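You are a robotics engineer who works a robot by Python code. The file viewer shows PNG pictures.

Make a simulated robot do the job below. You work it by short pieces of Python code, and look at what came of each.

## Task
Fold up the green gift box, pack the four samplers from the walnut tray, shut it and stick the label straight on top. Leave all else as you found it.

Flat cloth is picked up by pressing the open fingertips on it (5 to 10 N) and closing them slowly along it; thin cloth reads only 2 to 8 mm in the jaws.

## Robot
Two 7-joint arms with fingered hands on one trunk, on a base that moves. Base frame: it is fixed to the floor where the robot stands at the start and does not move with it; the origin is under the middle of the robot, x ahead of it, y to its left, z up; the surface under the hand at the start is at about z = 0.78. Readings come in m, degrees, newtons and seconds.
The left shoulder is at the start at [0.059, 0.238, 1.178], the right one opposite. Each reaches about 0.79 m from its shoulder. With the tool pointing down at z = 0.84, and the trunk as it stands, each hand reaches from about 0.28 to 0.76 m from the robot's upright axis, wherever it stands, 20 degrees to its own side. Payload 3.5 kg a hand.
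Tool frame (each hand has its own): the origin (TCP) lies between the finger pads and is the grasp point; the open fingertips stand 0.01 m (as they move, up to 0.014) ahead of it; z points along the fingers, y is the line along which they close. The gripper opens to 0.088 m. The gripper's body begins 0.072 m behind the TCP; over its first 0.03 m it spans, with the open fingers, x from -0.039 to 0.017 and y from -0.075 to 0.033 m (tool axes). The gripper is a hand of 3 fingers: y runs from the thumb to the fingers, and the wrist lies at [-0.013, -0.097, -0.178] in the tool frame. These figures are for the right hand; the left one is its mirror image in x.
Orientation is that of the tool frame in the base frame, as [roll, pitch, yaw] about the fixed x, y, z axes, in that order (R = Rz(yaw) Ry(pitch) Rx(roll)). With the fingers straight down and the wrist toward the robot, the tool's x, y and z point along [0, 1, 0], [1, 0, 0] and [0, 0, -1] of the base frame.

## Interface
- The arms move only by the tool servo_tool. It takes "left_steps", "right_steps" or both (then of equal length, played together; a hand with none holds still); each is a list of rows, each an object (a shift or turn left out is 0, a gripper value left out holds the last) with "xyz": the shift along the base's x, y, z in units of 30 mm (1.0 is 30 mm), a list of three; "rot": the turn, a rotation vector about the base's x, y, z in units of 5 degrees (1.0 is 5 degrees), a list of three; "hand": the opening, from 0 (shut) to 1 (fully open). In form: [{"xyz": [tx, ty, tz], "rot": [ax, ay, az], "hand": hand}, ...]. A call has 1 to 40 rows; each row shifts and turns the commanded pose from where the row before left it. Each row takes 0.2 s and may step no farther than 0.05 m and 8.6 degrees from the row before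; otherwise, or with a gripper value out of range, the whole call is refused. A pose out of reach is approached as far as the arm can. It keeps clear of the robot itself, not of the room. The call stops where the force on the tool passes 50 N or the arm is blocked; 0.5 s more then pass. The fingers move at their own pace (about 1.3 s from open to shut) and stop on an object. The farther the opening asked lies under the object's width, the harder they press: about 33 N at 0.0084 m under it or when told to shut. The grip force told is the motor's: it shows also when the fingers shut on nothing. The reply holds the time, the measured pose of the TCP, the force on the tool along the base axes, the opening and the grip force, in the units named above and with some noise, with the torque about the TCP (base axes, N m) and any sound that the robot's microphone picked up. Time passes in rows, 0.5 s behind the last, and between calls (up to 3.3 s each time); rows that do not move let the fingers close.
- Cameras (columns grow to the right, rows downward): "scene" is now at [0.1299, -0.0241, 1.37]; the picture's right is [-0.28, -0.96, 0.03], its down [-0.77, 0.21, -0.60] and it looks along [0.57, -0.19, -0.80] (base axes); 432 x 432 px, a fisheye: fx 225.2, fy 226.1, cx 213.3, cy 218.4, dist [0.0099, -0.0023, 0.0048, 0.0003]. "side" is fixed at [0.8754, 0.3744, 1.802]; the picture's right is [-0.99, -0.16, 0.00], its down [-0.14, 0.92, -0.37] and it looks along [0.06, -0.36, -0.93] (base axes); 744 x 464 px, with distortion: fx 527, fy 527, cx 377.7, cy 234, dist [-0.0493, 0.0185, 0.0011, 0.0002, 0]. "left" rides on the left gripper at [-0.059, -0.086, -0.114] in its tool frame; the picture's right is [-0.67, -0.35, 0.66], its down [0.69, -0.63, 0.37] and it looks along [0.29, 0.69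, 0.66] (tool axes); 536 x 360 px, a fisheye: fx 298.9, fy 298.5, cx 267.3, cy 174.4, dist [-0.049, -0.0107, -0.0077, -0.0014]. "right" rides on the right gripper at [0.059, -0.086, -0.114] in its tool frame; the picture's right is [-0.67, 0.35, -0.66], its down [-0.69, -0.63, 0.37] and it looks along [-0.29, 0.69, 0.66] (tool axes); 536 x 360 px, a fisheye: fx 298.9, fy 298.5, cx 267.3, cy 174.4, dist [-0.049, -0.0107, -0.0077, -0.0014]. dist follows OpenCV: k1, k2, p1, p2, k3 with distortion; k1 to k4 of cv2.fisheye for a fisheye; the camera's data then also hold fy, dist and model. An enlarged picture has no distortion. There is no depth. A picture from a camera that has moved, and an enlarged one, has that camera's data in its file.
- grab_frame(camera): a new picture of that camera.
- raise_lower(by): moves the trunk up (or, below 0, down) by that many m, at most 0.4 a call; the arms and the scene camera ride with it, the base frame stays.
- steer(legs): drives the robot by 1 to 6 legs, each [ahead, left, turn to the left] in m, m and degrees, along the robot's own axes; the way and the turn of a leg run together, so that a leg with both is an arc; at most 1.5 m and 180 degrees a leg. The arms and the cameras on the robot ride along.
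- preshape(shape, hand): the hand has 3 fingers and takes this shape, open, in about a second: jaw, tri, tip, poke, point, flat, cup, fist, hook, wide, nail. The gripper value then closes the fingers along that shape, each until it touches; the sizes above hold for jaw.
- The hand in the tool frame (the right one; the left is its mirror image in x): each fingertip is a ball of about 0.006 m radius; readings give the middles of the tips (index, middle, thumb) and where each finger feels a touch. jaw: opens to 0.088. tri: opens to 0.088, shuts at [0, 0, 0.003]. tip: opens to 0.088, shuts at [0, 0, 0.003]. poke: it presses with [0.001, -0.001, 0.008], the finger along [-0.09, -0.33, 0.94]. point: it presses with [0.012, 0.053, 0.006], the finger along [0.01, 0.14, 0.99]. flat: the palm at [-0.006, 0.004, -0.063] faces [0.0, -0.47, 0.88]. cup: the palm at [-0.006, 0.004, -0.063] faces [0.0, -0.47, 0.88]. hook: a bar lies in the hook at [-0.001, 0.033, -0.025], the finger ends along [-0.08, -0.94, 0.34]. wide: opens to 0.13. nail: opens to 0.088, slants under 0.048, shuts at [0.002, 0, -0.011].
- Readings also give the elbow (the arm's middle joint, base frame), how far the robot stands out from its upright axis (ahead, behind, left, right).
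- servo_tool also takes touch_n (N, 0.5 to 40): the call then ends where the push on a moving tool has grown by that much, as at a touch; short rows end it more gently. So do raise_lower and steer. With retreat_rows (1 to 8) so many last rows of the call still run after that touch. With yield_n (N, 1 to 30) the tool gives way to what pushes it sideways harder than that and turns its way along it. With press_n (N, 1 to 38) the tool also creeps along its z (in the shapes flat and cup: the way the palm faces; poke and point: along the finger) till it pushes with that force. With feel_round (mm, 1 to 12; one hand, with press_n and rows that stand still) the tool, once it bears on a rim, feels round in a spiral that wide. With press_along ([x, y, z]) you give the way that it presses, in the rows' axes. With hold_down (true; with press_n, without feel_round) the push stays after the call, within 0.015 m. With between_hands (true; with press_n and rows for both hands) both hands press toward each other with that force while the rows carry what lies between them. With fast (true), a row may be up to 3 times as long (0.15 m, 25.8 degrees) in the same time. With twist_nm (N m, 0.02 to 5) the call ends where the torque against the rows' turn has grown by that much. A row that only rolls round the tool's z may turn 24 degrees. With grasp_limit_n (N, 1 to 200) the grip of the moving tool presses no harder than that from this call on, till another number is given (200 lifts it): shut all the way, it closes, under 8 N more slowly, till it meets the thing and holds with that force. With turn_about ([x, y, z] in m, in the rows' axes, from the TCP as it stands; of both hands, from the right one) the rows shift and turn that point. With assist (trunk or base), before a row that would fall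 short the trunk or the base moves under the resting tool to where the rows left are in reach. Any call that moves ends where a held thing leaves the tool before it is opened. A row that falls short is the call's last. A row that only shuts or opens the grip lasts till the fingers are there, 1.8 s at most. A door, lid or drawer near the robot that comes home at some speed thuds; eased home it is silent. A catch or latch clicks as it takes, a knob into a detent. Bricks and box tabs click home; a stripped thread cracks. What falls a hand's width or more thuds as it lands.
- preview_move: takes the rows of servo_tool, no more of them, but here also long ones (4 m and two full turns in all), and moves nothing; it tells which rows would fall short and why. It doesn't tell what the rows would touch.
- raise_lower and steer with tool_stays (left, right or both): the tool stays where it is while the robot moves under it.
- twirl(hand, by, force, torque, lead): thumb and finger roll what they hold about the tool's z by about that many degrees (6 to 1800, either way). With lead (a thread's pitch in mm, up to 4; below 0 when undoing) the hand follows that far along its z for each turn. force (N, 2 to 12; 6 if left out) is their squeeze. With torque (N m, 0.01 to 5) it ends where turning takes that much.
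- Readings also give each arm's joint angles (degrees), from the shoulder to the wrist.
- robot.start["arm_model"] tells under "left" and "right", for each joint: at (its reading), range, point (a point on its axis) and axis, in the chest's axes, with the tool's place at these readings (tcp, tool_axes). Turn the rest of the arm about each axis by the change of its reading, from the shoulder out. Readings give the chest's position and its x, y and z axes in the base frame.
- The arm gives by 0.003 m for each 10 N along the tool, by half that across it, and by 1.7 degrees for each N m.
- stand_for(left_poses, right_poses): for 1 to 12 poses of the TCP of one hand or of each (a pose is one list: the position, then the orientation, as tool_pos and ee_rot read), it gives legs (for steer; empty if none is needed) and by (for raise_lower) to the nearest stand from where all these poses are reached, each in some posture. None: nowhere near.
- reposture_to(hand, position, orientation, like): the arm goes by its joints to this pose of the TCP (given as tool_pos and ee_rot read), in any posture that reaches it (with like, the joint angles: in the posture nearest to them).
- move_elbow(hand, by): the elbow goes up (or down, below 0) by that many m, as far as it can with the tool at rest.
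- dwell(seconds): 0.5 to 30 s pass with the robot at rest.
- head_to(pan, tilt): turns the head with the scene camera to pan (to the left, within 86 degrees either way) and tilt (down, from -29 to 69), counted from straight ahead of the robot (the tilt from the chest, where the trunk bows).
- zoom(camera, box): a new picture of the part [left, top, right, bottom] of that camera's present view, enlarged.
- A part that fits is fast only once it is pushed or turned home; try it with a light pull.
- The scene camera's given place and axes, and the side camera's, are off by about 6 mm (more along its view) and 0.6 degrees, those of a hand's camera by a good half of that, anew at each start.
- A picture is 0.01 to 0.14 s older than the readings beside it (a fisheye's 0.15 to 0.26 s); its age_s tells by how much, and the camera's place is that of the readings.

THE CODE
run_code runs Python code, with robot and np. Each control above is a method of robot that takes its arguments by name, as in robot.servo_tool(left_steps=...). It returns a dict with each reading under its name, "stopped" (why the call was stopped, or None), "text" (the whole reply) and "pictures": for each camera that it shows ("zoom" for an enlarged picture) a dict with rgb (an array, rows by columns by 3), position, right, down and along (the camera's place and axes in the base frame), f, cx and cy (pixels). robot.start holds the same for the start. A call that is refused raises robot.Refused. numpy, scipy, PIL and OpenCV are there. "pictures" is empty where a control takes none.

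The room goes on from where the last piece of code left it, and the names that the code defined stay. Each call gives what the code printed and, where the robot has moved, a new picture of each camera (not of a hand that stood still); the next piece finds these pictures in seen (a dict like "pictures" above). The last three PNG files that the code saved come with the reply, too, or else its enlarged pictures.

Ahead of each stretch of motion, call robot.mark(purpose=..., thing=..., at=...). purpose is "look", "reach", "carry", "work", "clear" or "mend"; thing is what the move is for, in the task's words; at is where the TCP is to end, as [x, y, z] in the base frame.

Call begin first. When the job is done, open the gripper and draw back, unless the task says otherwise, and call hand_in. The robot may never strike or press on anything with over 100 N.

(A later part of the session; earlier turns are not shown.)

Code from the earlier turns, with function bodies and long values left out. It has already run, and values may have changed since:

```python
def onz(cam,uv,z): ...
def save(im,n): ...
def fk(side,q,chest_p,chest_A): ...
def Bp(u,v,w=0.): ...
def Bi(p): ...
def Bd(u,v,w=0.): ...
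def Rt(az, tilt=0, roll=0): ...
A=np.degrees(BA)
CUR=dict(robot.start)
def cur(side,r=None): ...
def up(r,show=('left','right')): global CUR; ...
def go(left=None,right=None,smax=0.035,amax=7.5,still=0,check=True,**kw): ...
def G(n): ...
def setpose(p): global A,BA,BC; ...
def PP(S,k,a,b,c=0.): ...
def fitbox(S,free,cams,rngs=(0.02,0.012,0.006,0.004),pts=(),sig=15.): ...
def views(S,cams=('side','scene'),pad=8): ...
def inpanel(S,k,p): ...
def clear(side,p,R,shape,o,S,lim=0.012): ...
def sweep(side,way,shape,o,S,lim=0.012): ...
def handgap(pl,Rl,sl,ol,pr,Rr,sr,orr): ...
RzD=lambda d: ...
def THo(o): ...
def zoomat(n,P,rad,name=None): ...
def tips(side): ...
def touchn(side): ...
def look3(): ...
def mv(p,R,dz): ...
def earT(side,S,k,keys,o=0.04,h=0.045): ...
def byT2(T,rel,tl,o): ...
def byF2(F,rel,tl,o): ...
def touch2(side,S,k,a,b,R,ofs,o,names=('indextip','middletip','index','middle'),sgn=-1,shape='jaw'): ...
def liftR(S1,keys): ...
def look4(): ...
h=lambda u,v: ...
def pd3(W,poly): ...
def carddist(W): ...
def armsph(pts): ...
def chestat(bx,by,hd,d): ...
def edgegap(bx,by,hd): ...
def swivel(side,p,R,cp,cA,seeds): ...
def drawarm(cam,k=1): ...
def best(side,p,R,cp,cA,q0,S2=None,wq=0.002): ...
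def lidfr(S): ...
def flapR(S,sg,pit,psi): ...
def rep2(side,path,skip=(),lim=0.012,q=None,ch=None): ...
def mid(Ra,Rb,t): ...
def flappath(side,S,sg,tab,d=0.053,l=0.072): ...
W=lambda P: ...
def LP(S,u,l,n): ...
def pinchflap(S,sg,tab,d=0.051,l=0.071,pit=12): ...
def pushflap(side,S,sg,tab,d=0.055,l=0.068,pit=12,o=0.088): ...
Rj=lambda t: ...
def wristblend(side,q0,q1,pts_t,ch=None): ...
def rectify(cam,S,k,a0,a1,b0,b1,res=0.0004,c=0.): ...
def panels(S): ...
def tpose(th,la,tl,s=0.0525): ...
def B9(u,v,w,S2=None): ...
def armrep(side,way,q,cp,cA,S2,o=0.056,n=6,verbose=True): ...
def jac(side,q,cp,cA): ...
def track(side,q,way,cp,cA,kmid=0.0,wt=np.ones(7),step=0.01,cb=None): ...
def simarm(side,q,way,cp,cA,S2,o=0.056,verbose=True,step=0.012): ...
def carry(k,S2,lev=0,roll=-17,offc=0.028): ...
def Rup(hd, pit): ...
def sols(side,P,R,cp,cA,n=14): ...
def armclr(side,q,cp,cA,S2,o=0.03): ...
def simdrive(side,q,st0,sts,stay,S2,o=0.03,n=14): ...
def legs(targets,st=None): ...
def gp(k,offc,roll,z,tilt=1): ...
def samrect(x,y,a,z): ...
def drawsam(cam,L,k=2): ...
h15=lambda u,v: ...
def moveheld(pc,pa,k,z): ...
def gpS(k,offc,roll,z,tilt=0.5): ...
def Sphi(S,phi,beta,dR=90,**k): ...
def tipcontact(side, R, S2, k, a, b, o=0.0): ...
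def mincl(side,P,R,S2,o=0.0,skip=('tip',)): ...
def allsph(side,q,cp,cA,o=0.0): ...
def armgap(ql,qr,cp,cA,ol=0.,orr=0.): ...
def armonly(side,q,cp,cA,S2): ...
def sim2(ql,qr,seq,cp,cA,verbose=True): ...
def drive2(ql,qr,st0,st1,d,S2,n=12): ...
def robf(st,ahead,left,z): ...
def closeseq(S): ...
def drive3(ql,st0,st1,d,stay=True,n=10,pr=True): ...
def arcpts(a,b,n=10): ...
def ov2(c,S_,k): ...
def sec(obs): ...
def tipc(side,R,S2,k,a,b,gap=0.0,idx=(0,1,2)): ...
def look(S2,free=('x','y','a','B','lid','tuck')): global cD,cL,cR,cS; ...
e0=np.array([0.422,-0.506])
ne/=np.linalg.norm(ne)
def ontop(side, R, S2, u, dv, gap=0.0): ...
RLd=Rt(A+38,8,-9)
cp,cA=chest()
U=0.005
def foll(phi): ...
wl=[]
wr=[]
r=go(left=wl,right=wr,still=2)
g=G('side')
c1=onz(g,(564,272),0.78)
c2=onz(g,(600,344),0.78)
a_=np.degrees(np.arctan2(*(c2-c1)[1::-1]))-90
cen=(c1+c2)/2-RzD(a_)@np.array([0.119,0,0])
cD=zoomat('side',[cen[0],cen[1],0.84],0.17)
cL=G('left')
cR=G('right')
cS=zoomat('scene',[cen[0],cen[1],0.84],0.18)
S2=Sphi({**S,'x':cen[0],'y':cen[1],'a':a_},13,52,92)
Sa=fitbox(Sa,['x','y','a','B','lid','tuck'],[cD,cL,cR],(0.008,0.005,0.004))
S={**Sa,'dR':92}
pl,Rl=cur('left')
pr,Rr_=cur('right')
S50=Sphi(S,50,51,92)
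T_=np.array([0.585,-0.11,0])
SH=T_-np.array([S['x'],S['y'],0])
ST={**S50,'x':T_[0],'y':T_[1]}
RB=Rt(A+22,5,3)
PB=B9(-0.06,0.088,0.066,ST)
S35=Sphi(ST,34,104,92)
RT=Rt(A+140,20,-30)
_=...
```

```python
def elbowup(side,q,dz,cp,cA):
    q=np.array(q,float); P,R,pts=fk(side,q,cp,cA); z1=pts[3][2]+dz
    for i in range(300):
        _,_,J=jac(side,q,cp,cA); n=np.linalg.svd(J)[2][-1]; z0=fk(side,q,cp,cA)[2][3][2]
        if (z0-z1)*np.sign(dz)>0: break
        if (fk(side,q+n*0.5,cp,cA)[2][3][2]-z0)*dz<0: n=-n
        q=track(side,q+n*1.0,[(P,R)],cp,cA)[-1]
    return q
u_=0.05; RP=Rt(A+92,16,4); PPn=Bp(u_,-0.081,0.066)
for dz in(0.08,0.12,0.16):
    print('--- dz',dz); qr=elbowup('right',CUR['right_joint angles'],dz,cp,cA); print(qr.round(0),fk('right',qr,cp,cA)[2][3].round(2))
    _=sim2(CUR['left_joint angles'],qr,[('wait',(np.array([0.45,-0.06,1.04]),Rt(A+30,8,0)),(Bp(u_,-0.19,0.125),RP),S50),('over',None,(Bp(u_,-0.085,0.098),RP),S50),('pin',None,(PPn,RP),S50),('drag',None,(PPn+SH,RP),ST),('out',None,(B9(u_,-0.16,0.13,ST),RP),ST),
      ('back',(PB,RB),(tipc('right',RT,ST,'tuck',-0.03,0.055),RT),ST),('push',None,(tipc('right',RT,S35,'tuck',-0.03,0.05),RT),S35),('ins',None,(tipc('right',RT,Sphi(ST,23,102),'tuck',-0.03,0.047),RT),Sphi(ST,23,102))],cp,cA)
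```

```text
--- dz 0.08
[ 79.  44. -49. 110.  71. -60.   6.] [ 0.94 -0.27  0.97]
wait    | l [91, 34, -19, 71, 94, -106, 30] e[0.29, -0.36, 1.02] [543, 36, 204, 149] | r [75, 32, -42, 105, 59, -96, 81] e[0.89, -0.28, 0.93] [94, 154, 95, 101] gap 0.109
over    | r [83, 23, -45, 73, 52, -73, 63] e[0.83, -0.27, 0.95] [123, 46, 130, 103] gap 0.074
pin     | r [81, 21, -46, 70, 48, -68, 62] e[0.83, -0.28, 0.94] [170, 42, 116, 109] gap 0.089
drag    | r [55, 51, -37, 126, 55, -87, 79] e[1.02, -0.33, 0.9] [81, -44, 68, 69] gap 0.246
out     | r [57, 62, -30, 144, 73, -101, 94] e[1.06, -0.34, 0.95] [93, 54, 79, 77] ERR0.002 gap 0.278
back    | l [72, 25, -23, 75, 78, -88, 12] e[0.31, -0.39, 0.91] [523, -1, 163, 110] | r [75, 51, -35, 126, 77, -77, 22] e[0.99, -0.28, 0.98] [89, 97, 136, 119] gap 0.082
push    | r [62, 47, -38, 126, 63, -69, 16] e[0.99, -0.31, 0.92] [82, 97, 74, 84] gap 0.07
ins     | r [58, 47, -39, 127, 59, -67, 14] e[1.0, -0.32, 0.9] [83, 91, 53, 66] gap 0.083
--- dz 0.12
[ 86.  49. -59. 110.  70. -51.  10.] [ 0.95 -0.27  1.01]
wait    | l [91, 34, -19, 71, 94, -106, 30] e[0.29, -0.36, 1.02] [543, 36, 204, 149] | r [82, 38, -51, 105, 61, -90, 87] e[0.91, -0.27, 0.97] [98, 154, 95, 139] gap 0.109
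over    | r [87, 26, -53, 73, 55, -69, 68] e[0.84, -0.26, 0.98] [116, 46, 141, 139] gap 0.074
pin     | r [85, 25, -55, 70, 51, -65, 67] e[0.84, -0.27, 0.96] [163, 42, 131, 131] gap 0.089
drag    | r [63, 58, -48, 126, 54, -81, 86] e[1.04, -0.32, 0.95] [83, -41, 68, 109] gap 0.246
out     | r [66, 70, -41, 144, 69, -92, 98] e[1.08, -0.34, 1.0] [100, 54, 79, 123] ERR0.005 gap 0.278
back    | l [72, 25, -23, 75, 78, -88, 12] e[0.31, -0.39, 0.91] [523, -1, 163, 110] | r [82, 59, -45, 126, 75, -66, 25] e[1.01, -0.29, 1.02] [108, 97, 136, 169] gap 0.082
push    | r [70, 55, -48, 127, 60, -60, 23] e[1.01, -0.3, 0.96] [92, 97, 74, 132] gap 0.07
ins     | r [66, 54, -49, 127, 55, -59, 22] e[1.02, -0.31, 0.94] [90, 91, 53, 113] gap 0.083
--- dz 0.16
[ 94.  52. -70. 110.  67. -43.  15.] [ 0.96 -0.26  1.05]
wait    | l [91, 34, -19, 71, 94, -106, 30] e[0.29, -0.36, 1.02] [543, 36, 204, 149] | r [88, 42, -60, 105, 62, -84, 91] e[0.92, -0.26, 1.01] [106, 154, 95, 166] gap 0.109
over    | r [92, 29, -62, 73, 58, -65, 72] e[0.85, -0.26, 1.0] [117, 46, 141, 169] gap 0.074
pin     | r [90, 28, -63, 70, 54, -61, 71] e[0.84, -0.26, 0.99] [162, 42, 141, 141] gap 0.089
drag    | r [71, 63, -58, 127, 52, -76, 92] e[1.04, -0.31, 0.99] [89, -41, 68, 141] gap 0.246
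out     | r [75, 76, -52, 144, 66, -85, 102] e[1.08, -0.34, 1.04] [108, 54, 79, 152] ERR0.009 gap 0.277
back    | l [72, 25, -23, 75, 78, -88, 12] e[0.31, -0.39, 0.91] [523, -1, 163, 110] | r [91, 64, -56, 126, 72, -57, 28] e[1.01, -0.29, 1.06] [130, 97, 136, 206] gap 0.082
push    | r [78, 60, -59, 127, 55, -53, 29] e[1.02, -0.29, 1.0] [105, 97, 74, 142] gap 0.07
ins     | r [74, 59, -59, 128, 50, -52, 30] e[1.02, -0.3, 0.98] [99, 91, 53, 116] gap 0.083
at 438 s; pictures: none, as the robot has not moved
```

```python
robot.mark(purpose='mend',thing='the box (pull it back from the table edge)',at=[float(v) for v in PPn])
r=up(robot.move_elbow(hand='right',by=0.10),['right']); print(CUR['right_elbow'])
pl,Rl=cur('left'); pr,Rr_=cur('right'); wl=[]
for phi,dv,n in[(22,-0.016,2.5),(36,-0.022,2),(50,-0.03,2)]:
    wl.append((ontop('left',Rl,Sphi(S,phi,51,92),0.007,dv),Rl,None,n)); print(Bi(wl[-1][0]).round(4))
wl.append((Bp(0.0,-0.055,0.262),Rt(A+32,8,-3),None,3))
wr=[(Bp(0.035,-0.215,0.135),mid(Rr_,RP,0.5),0.04/0.088,5),(Bp(u_,-0.19,0.125),RP,0.04/0.088,4.5)]
r=go(left=wl,right=wr,still=2,grasp_limit_n=25)
print(CUR['right_fingertips'],CUR['right_elbow'])
Sa=look(S50)
```

```text
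t 438.9 stopped: None
   right [0.5303, -0.1533, 0.9202] box [ 0.0202 -0.2132  0.1402] rot [162.7, 31.1, -93.9] F [0.0, 0.0, -0.7] open 0.0 grip 14.9 q [81.3, 45.8, -52.5, 110.0, 70.6, -56.8, 7.4]
[0.9487, -0.2728, 0.9856]
[ 0.0075 -0.0793  0.1441]
[ 0.0075 -0.0675  0.1767]
[ 0.0075 -0.0504  0.2071]
t 442.5 stopped: None
   left_mean force : [0.15, -0.25, 0.05]
   right_mean force : [-0.01, 0.6, -0.13]
   left joints allow a turn about the tool's z of : [30.0, -100.0]
   right joints allow a turn about the tool's z of : [60.0, -290.0]
   left [0.4375, -0.0251, 1.0404] box [-0.0029 -0.0566  0.2604] rot [171.8, 3.0, 149.4] F [1.0, 0.3, -0.9] open 0.0 grip 25.1 q [95.8, 31.4, -17.3, 57.1, 91.5, -101.5, 22.3]
   right [0.5449, -0.1219, 0.9035] box [ 0.0476 -0.1921  0.1235] rot [164.3, -4.1, -150.6] F [-0.3, -0.1, 0.0] open 0.0398 grip 0.0 q [77.9, 34.6, -45.6, 106.4, 60.2, -95.5, 85.1]
[[0.0051, 0.0265, 0.0019], [-0.0089, 0.026, 0.004], [0.0002, -0.0275, 0.0022]] [0.903, -0.2698, 0.9463]
{'x': 0.4147, 'y': 0.0274, 'a': 27.6, 'B': 89.7, 'lid': 43.9, 'tuck': 52.9} sd [0.  0.  0.  0.1 0.5 1.2] n 473 med 0.51
phi 46.4 [('hinge', array([0.0789, 0.0793])), ('crease', array([-0.0253,  0.1886])), ('tip', array([-0.0969,  0.1803])), ('Ftop', array([-0.081 ,  0.0775]))]
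at 443 s; pictures: scene, right, left, side, a.png, b.png, c.png
```

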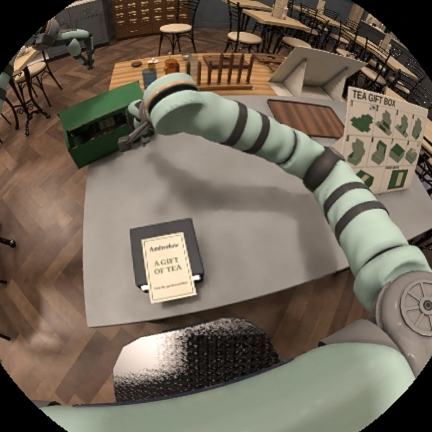

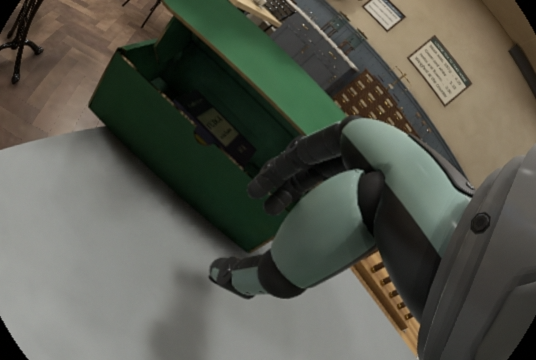

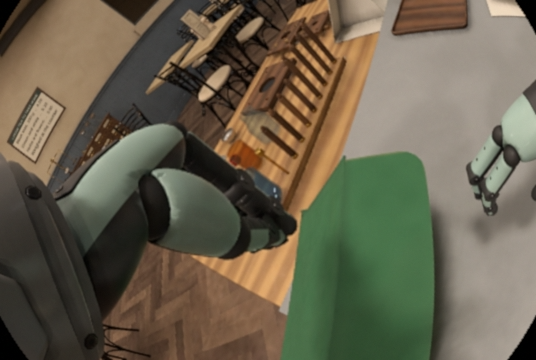

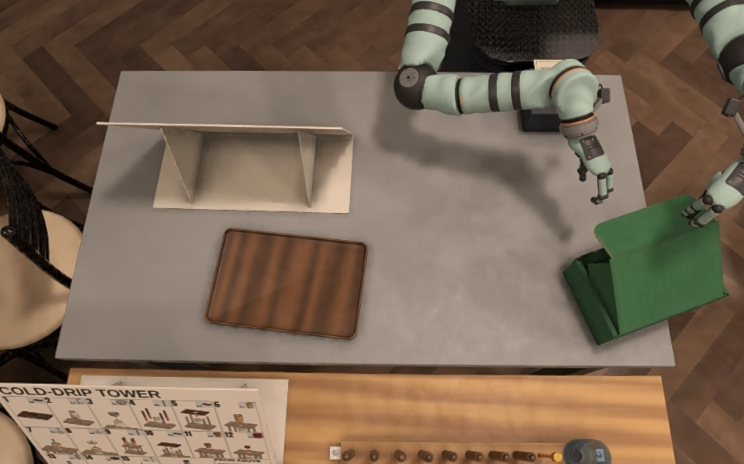

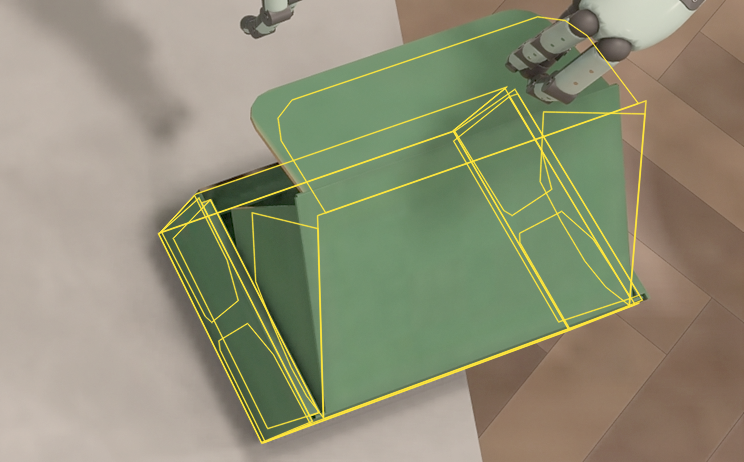

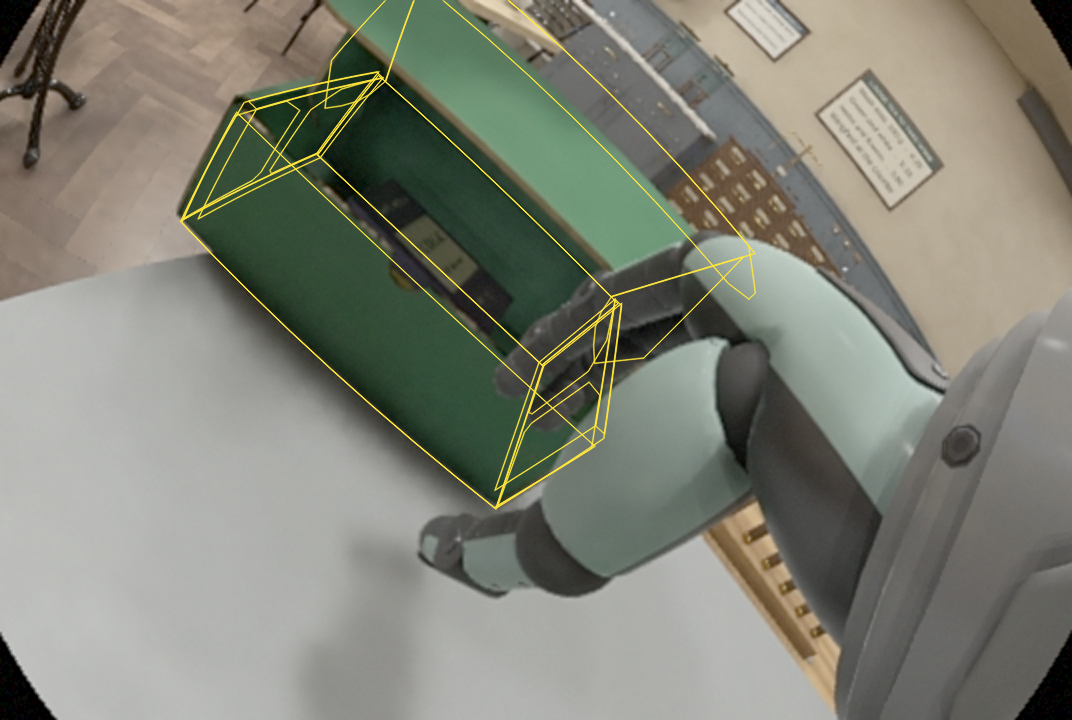

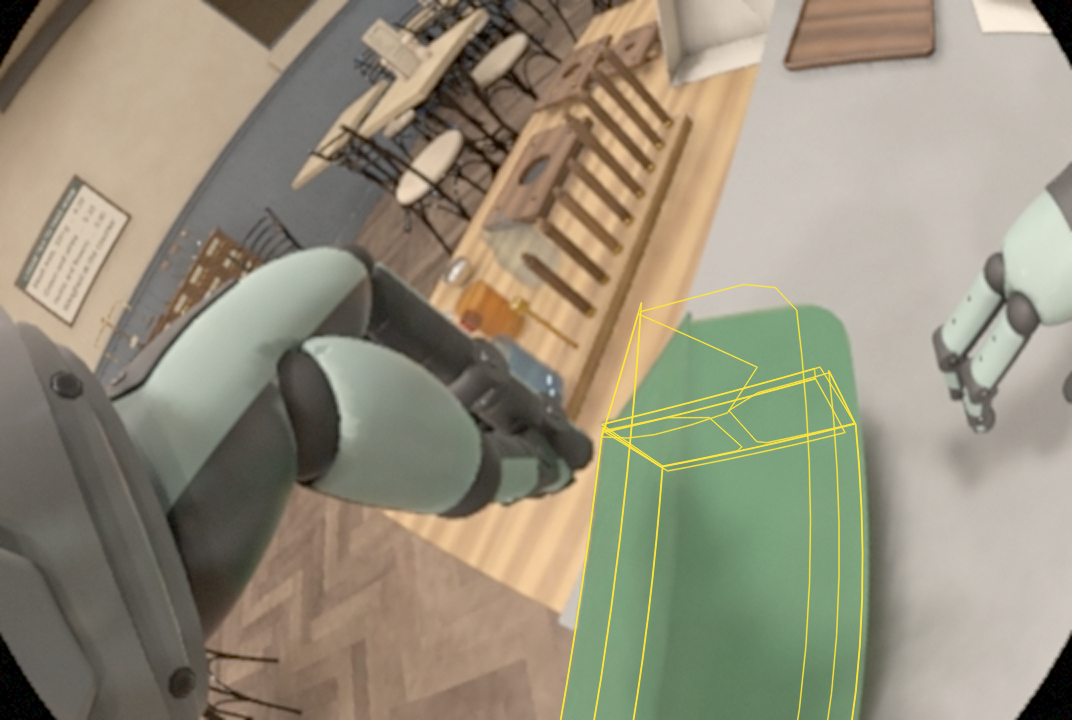

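```python
Sa=fitbox(Sphi(S,36,51,90),['x','y','a','B','lid','tuck'],[cD,cL,cR],(0.008,0.005,0.004,0.003))
print('phi',round(180-Sa['B']-Sa['lid'],1),[(nm,Bi(pt)[1:].round(4)) for nm,pt in[('hinge',PP(Sa,'lid',0,0)),('crease',PP(Sa,'lid',0,0.151)),('tip',PP(Sa,'tuck',0,0.072)),('Ftop',PP(Sa,'F',0,-0.0768))]])
save(ov2(cD,Sa,1),'a.png'); save(ov2(cR,Sa,2),'b.png')
S={**Sa}; setpose([S['x'],S['y'],np.radians(S['a'])])
T_=np.array([0.595,-0.10,0]); SH=T_-np.array([S['x'],S['y'],0]); ST={**S,'x':T_[0],'y':T_[1]}
for u_,tilt,roll,az in[(0.05,32,8,92),(0.05,38,10,92),(0.06,42,12,92)]:
    RP=Rt(A+az,tilt,roll); PPn=Bp(u_,-0.082,0.066)
    print('---',u_,tilt,roll)
    for P_ in(Bp(u_,-0.12,0.078),Bp(u_,-0.095,0.077),Bp(u_,-0.085,0.074),PPn): print({a+'/'+b:round(v*1000) for (a,b),v in clear('right',P_,RP,'jaw',0.04,S,0.012).items()})
    _=sim2(CUR['left_joint angles'],CUR['right_joint angles'],[('pre',None,(Bp(u_,-0.16,0.085),RP),S),('pin',None,(PPn,RP),S),('drag',None,(PPn+SH,RP),ST)],cp,cA)
```

```text
{'x': 0.4139, 'y': 0.0268, 'a': 27.5, 'B': 89.8, 'lid': 51.7, 'tuck': 46.1} sd [0.  0.  0.  0.1 0.1 0.4] n 605 med 0.68
phi 38.5 [('hinge', array([0.0787, 0.0793])), ('crease', array([-0.0395,  0.1734])), ('tip', array([-0.1108,  0.1639])), ('Ftop', array([-0.0811,  0.0775]))]
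--- 0.05 32 8
{'indextip/F': 12, 'middletip/F': 10}
{'indextip/F': 7, 'middletip/F': 6, 'palm/tuck': 9}
{'palm/tuck': 9}
{}
pre     | r [68, 33, -49, 103, 27, -72, 85] e[0.91, -0.3, 0.9] [104, 125, 74, 64] gap 0.152
pin     | r [75, 26, -52, 80, 24, -55, 79] e[0.87, -0.28, 0.92] [109, 49, 76, 68] gap 0.13
drag    | r [48, 58, -42, 129, 26, -66, 88] e[1.06, -0.36, 0.91] [81, -47, 39, 63] gap 0.283
--- 0.05 38 10
{}
{'indextip/F': 8, 'middletip/F': 6}
{}
{}
pre     | r [64, 32, -49, 105, 17, -67, 89] e[0.92, -0.31, 0.88] [101, 134, 55, 49] gap 0.156
pin     | r [72, 26, -52, 81, 12, -51, 86] e[0.87, -0.29, 0.9] [107, 60, 60, 53] gap 0.135
drag    | r [44, 57, -42, 130, 14, -61, 93] e[1.07, -0.38, 0.89] [83, -26, 27, 50] gap 0.285
--- 0.06 42 12
{}
{'indextip/F': 9, 'middletip/F': 6}
{}
{'middletip/F': 11, 'thumbtip/F': 12}
pre     | r [61, 33, -48, 105, 9, -63, 91] e[0.93, -0.32, 0.87] [97, 139, 48, 38] gap 0.161
pin     | r [69, 26, -50, 82, 4, -48, 91] e[0.88, -0.3, 0.89] [102, 68, 53, 42] gap 0.142
drag    | r [40, 58, -40, 129, 6, -56, 96] e[1.07, -0.39, 0.89] [84, -13, 27, 40] gap 0.293
at 443 s; pictures: a.png, b.png
```

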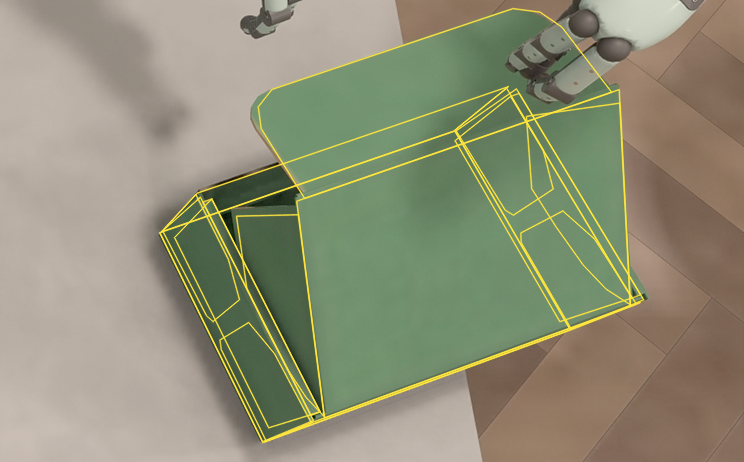

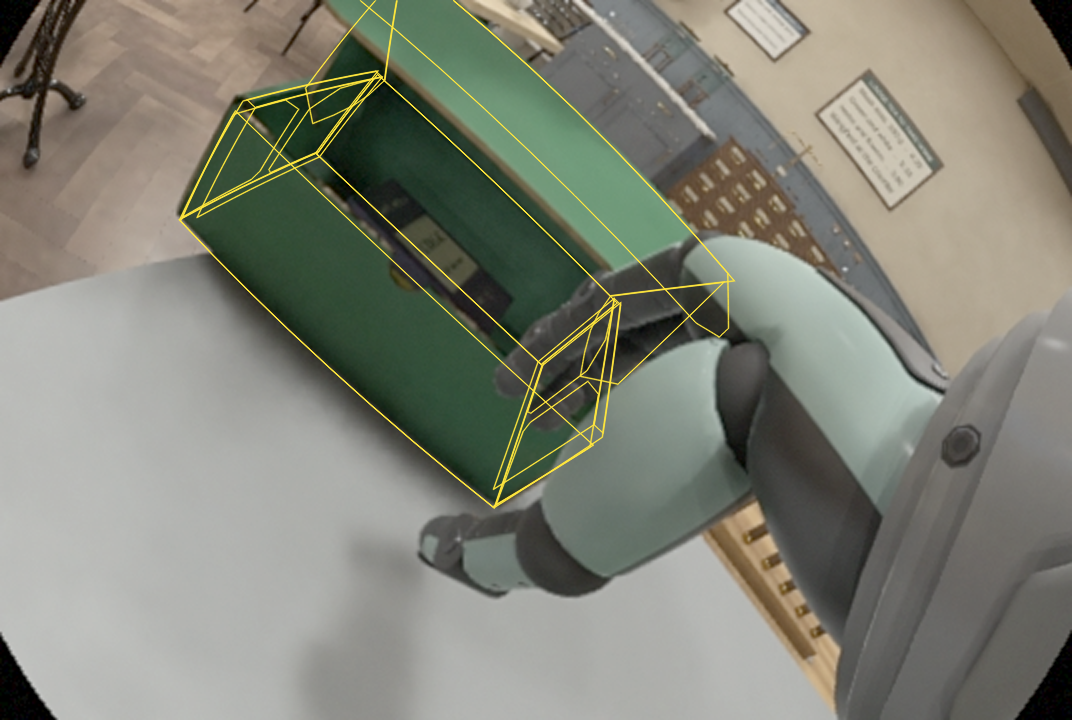

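```python
RP=Rt(A+91,33,7); u_=0.05; PPn=Bp(u_,-0.0815,0.065); o=0.04/0.088
wr=[(Bp(u_,-0.155,0.088),RP,None,3),(Bp(u_,-0.11,0.079),RP,None,2.5),(Bp(u_,-0.088,0.076),RP,None,2),(PPn,RP,None,2)]
sweep('right',wr,'jaw',0.04,S,0.012)
r=go(right=wr,smax=0.025,still=2); print(r.get('right_touch'),tips('right'))
Sa=look(S)
```

```text
right {'indextip/F': (5, np.float64(2.3)), 'middletip/F': (3, np.float64(2.3)), 'palm/tuck': (9, np.float64(3.1))}
t 448.7 stopped: None
   left_mean force : [-0.13, 0.19, -0.13]
   right_mean force : [-0.29, 0.36, -0.17]
   right joints allow a turn about the tool's z of : [110.0, -110.0]
   right [0.4971, -0.0216, 0.8455] box [ 0.0515 -0.0814  0.0655] rot [146.9, -6.9, -151.4] F [-1.0, 0.7, 0.4] open 0.0399 grip 0.0 q [74.6, 25.9, -51.5, 81.3, 21.7, -57.3, 80.7]
None [[ 0.0475 -0.0582  0.0789]
 [ 0.0611 -0.0572  0.0752]
 [ 0.0497 -0.1033  0.0488]]
{'x': 0.414, 'y': 0.0266, 'a': 27.5, 'B': 89.4, 'lid': 51.6, 'tuck': 44.8} sd [0.  0.  0.  0.1 0.1 0.4] n 603 med 0.58
phi 39.0 [('hinge', array([0.0786, 0.0793])), ('crease', array([-0.0388,  0.1743])), ('tip', array([-0.1104,  0.167 ])), ('Ftop', array([-0.0818,  0.0775]))]
at 449 s; pictures: scene, right, side, a.png, b.png, c.png
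```

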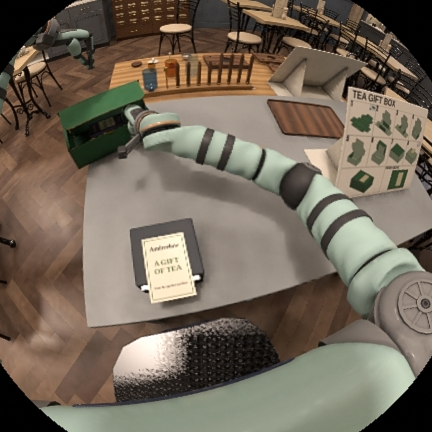

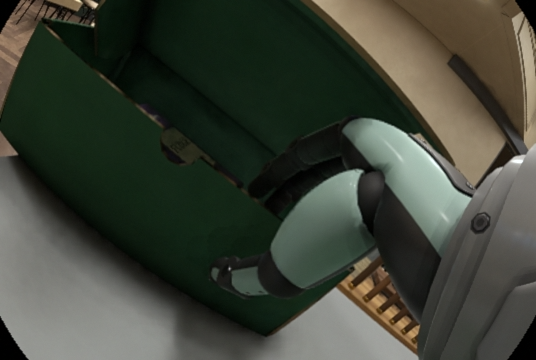

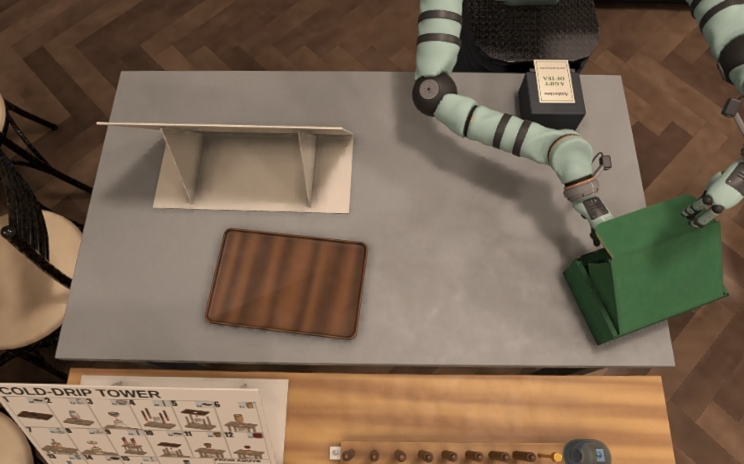

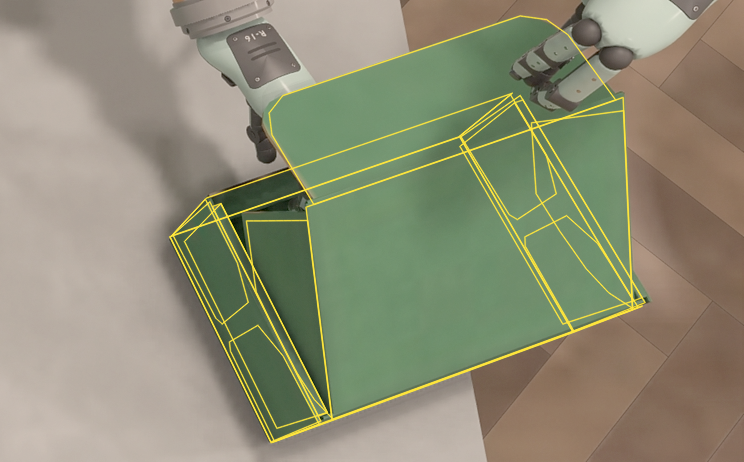

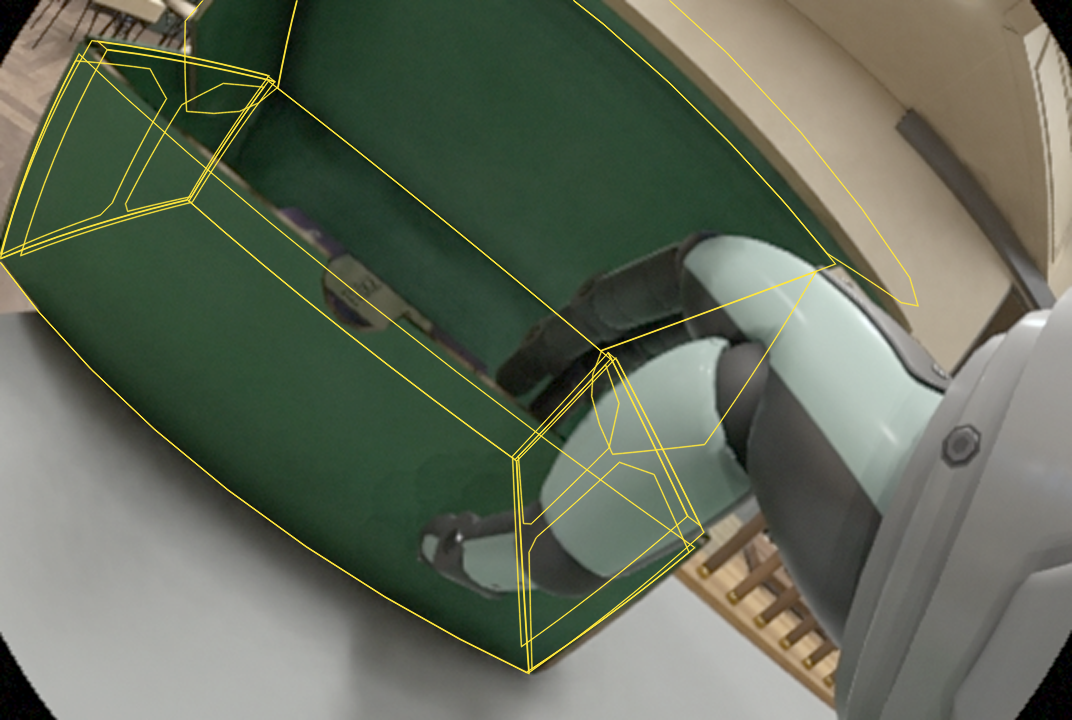

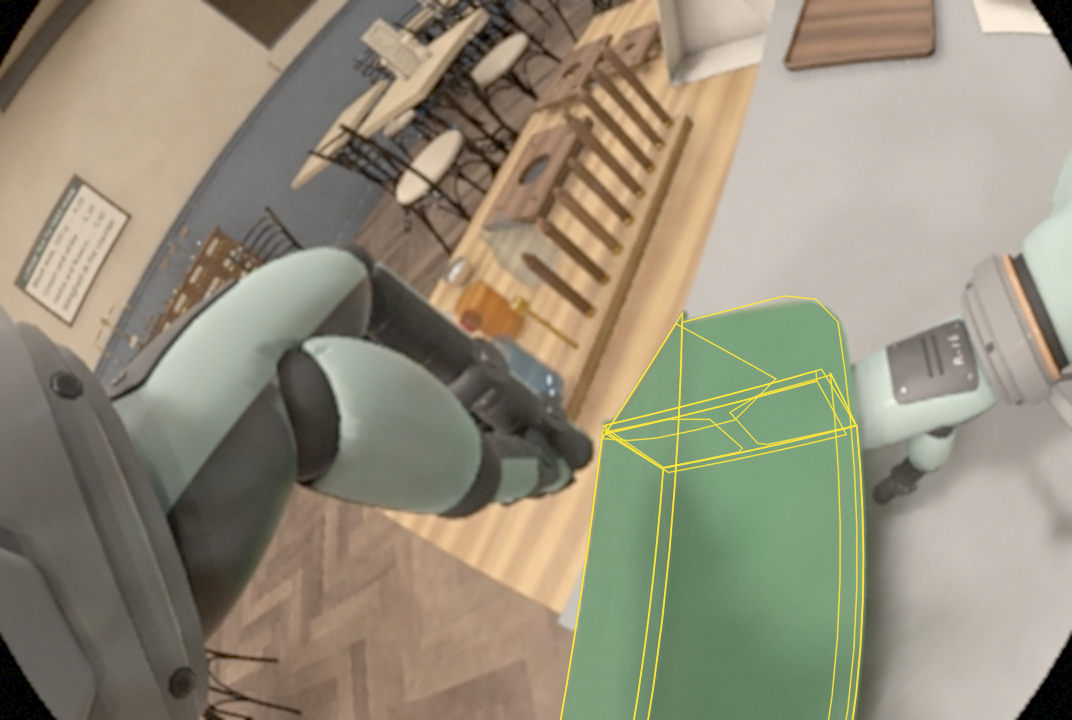

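```python
d_=Bd(0,-0.001,-0.002)/0.03
r=up(robot.servo_tool(right_steps=[{'xyz':d_.tolist(),'hand':0.02/0.088},{'hand':0.0},{},{}],grasp_limit_n=15),['right']); print(touchn('right'),tips('right'))
g=G('side'); save(views(S,('side',))[0]['rgb'],'a.png')
```

```text
t 453.8 stopped: None
   left_mean force : [0.13, -0.14, 0.07]
   right_mean force : [-0.34, 0.42, 0.48]
   right_touch : [[0.0049, 0.0019, -0.0003], [-0.0103, 0.0001, 0.0025], [0.0007, -0.0037, 0.0042]]
   right joints allow a turn about the tool's z of : [110.0, -110.0]
   right [0.498, -0.0226, 0.8436] box [ 0.0518 -0.0827  0.0636] rot [147.3, -6.9, -151.6] F [-0.1, -0.6, 0.3] open 0.0007 grip 15.0 q [74.3, 26.1, -51.5, 81.6, 21.7, -57.3, 80.7]
[(array([ 0.0471, -0.0813,  0.0655]), array([ 0.0003, -0.0033,  0.0013])), (array([ 0.0618, -0.0811,  0.0603]), array([-0.0002, -0.0044, -0.0013])), (array([ 0.0505, -0.0836,  0.0582]), array([-0.0011,  0.0035,  0.0005]))] [[ 0.0468 -0.078   0.0642]
 [ 0.062  -0.0767  0.0617]
 [ 0.0516 -0.087   0.0577]]
at 454 s; pictures: scene, right, side, a.png
```

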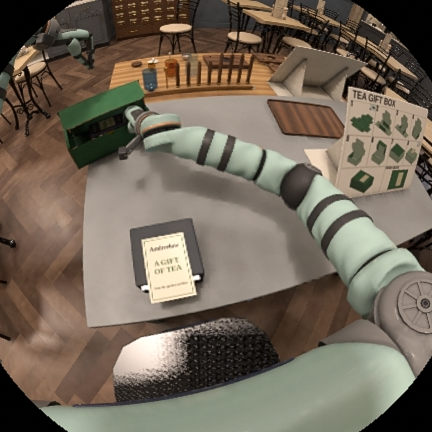

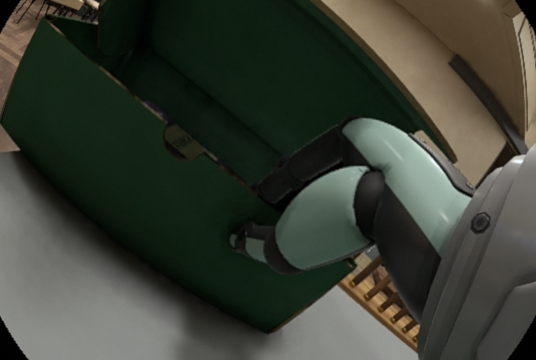

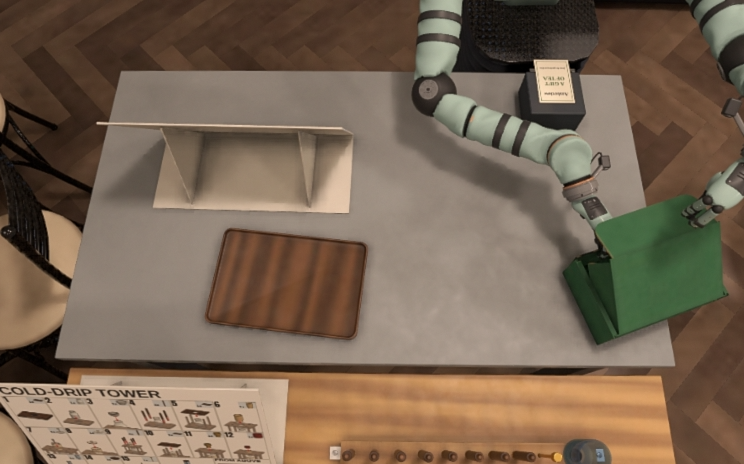

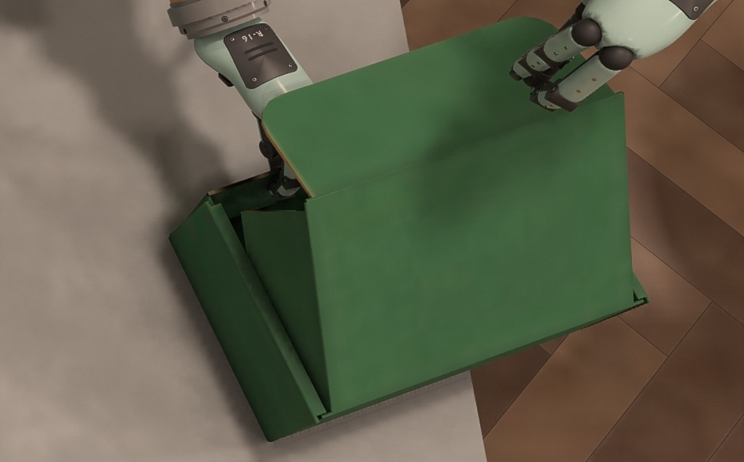

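```python
T_=np.array([0.592,-0.098,0]); SH=T_-np.array([S['x'],S['y'],0]); ST={**S,'x':T_[0],'y':T_[1],'lid':52,'tuck':50}
pr,Rr_=cur('right')
def thumbon(R,S2,u,s,o=0.088,gap=0.0): return PP(S2,'tuck',u,s,-0.00125-0.0058-gap)-R@THo(o)
RB=Rt(A+20,8,6); PB=B9(-0.065,0.0935,0.068,ST)
seq=[('drag',None,(pr+SH,Rr_),ST),('out',None,(B9(0.05,-0.11,0.079,ST),Rr_),ST),('out2',None,(B9(0.045,-0.15,0.11,ST),Rt(A+100,22,7)),ST),('up',(PB+[0,0,0.08],RB),(B9(0.02,-0.145,0.18,ST),Rt(A+100,12,4)),ST)]
for nm,phi,be,tilt,s in[('c0',38,50,5,0.052),('c1',35,75,10,0.051),('c2',33,104,20,0.049),('c3',24,102,20,0.047)]:
    S2=Sphi(ST,phi,be,90); R_=Rt(A+92,tilt,0); P_=thumbon(R_,S2,-0.015,s); seq.append((nm,(PB,RB),(P_,R_),S2))
    print(nm,{a+'/'+b:round(v*1000) for (a,b),v in clear('right',P_,R_,'jaw',0.088,S2,0.012).items()},handgap(PB,RB,'jaw',0,P_,R_,'jaw',0.088))
print({a+'/'+b:round(v*1000) for (a,b),v in clear('left',PB,RB,'jaw',0.0,ST,0.015).items()})
_=sim2(CUR['left_joint angles'],CUR['right_joint angles'],seq,cp,cA)
r=go(right=[(pr+SH*0.05,Rr_,None,1),(pr+SH*0.95,Rr_,None,9),(pr+SH,Rr_,None,1)],still=2); print(touchn('right'))
S={**ST}; setpose([S['x'],S['y'],np.radians(S['a'])]); Sa=look(S)
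```

```text
c0 {'thumbtip/tuck': -2} ('palm', 'indextip', np.float64(0.074))
c1 {'thumbtip/tuck': -2} ('index', 'indextip', np.float64(0.067))
c2 {'thumbtip/tuck': -2} ('index', 'indextip', np.float64(0.054))
c3 {'thumbtip/F': 11, 'thumbtip/tuck': -2} ('index', 'indextip', np.float64(0.054))
{'index/B': 4, 'indextip/B': 4, 'thumb/B': 0, 'thumbtip/B': 0, 'cam/lid': 12, 'index/lid': 4, 'indextip/lid': 4, 'thumb/lid': 0, 'thumbtip/lid': 0, 'cam/dL': 12, 'thumb/dL': 11}
drag    | r [48, 57, -42, 129, 25, -68, 88] e[1.06, -0.36, 0.9] [82, -47, 35, 57] gap 0.282
out     | r [46, 59, -40, 136, 27, -72, 91] e[1.07, -0.37, 0.91] [103, 64, 49, 70] gap 0.293
out2    | r [55, 73, -38, 141, 55, -67, 82] e[1.1, -0.36, 0.98] [111, 80, 66, 83] gap 0.304
up      | l [80, 27, -21, 73, 83, -92, 11] e[0.32, -0.37, 0.95] [526, 66, 190, 145] | r [80, 70, -43, 136, 86, -87, 86] e[1.05, -0.31, 1.05] [137, 107, 130, 162] gap 0.163
c0      | l [72, 24, -23, 72, 76, -83, 4] e[0.32, -0.39, 0.91] [526, 14, 165, 107] | r [94, 49, -55, 109, 88, -99, 90] e[0.94, -0.26, 1.05] [114, 103, 187, 211] gap 0.093
c1      | l [72, 24, -23, 72, 76, -83, 4] e[0.32, -0.39, 0.91] [527, 17, 165, 107] | r [89, 49, -56, 113, 77, -95, 91] e[0.95, -0.26, 1.03] [107, 87, 160, 195] gap 0.089
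c2      | l [72, 24, -23, 72, 76, -83, 4] e[0.32, -0.39, 0.91] [527, 20, 165, 107] | r [83, 48, -56, 116, 59, -89, 91] e[0.96, -0.27, 1.0] [97, 70, 127, 166] gap 0.08
c3      | l [72, 24, -23, 72, 76, -83, 4] e[0.32, -0.39, 0.91] [527, 34, 165, 107] | r [81, 48, -57, 117, 55, -88, 92] e[0.96, -0.27, 0.98] [92, 66, 105, 153] gap 0.081
t 459.7 stopped: None
   left_mean force : [0.29, -0.27, -0.19]
   right_mean force : [0.14, -0.16, 0.14]
   right_touch : [[0.0066, 0.0028, 0.0], [-0.0085, 0.0001, 0.0018], [-0.0002, -0.0027, 0.0037]]
   right joints allow a turn about the tool's z of : [90.0, -300.0]
   right [0.6752, -0.146, 0.8438] box [ 0.1521 -0.2739  0.0638] rot [147.3, -6.9, -151.7] F [-0.7, 0.3, -0.2] open 0.0004 grip 14.7 q [48.1, 56.9, -42.8, 129.6, 24.4, -68.3, 89.2]
[(array([ 0.1457, -0.2717,  0.0661]), array([-0.0015, -0.0031,  0.0013])), (array([ 0.1603, -0.2728,  0.0613]), array([-0.0008, -0.0024, -0.    ])), (array([ 0.1517, -0.2742,  0.0592]), array([-0.0002,  0.0039,  0.    ]))]
{'x': 0.5962, 'y': -0.0889, 'a': 20.5, 'B': 90.8, 'lid': 49.6, 'tuck': 50.6} sd [0.  0.  0.1 0.1 0.2 0.3] n 500 med 0.2
phi 39.6 [('hinge', array([0.0825, 0.0793])), ('crease', array([-0.0329,  0.1756])), ('tip', array([-0.1031,  0.1619])), ('Ftop', array([-0.0747,  0.0775]))]
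at 460 s; pictures: scene, right, side, a.png, b.png, c.png
```

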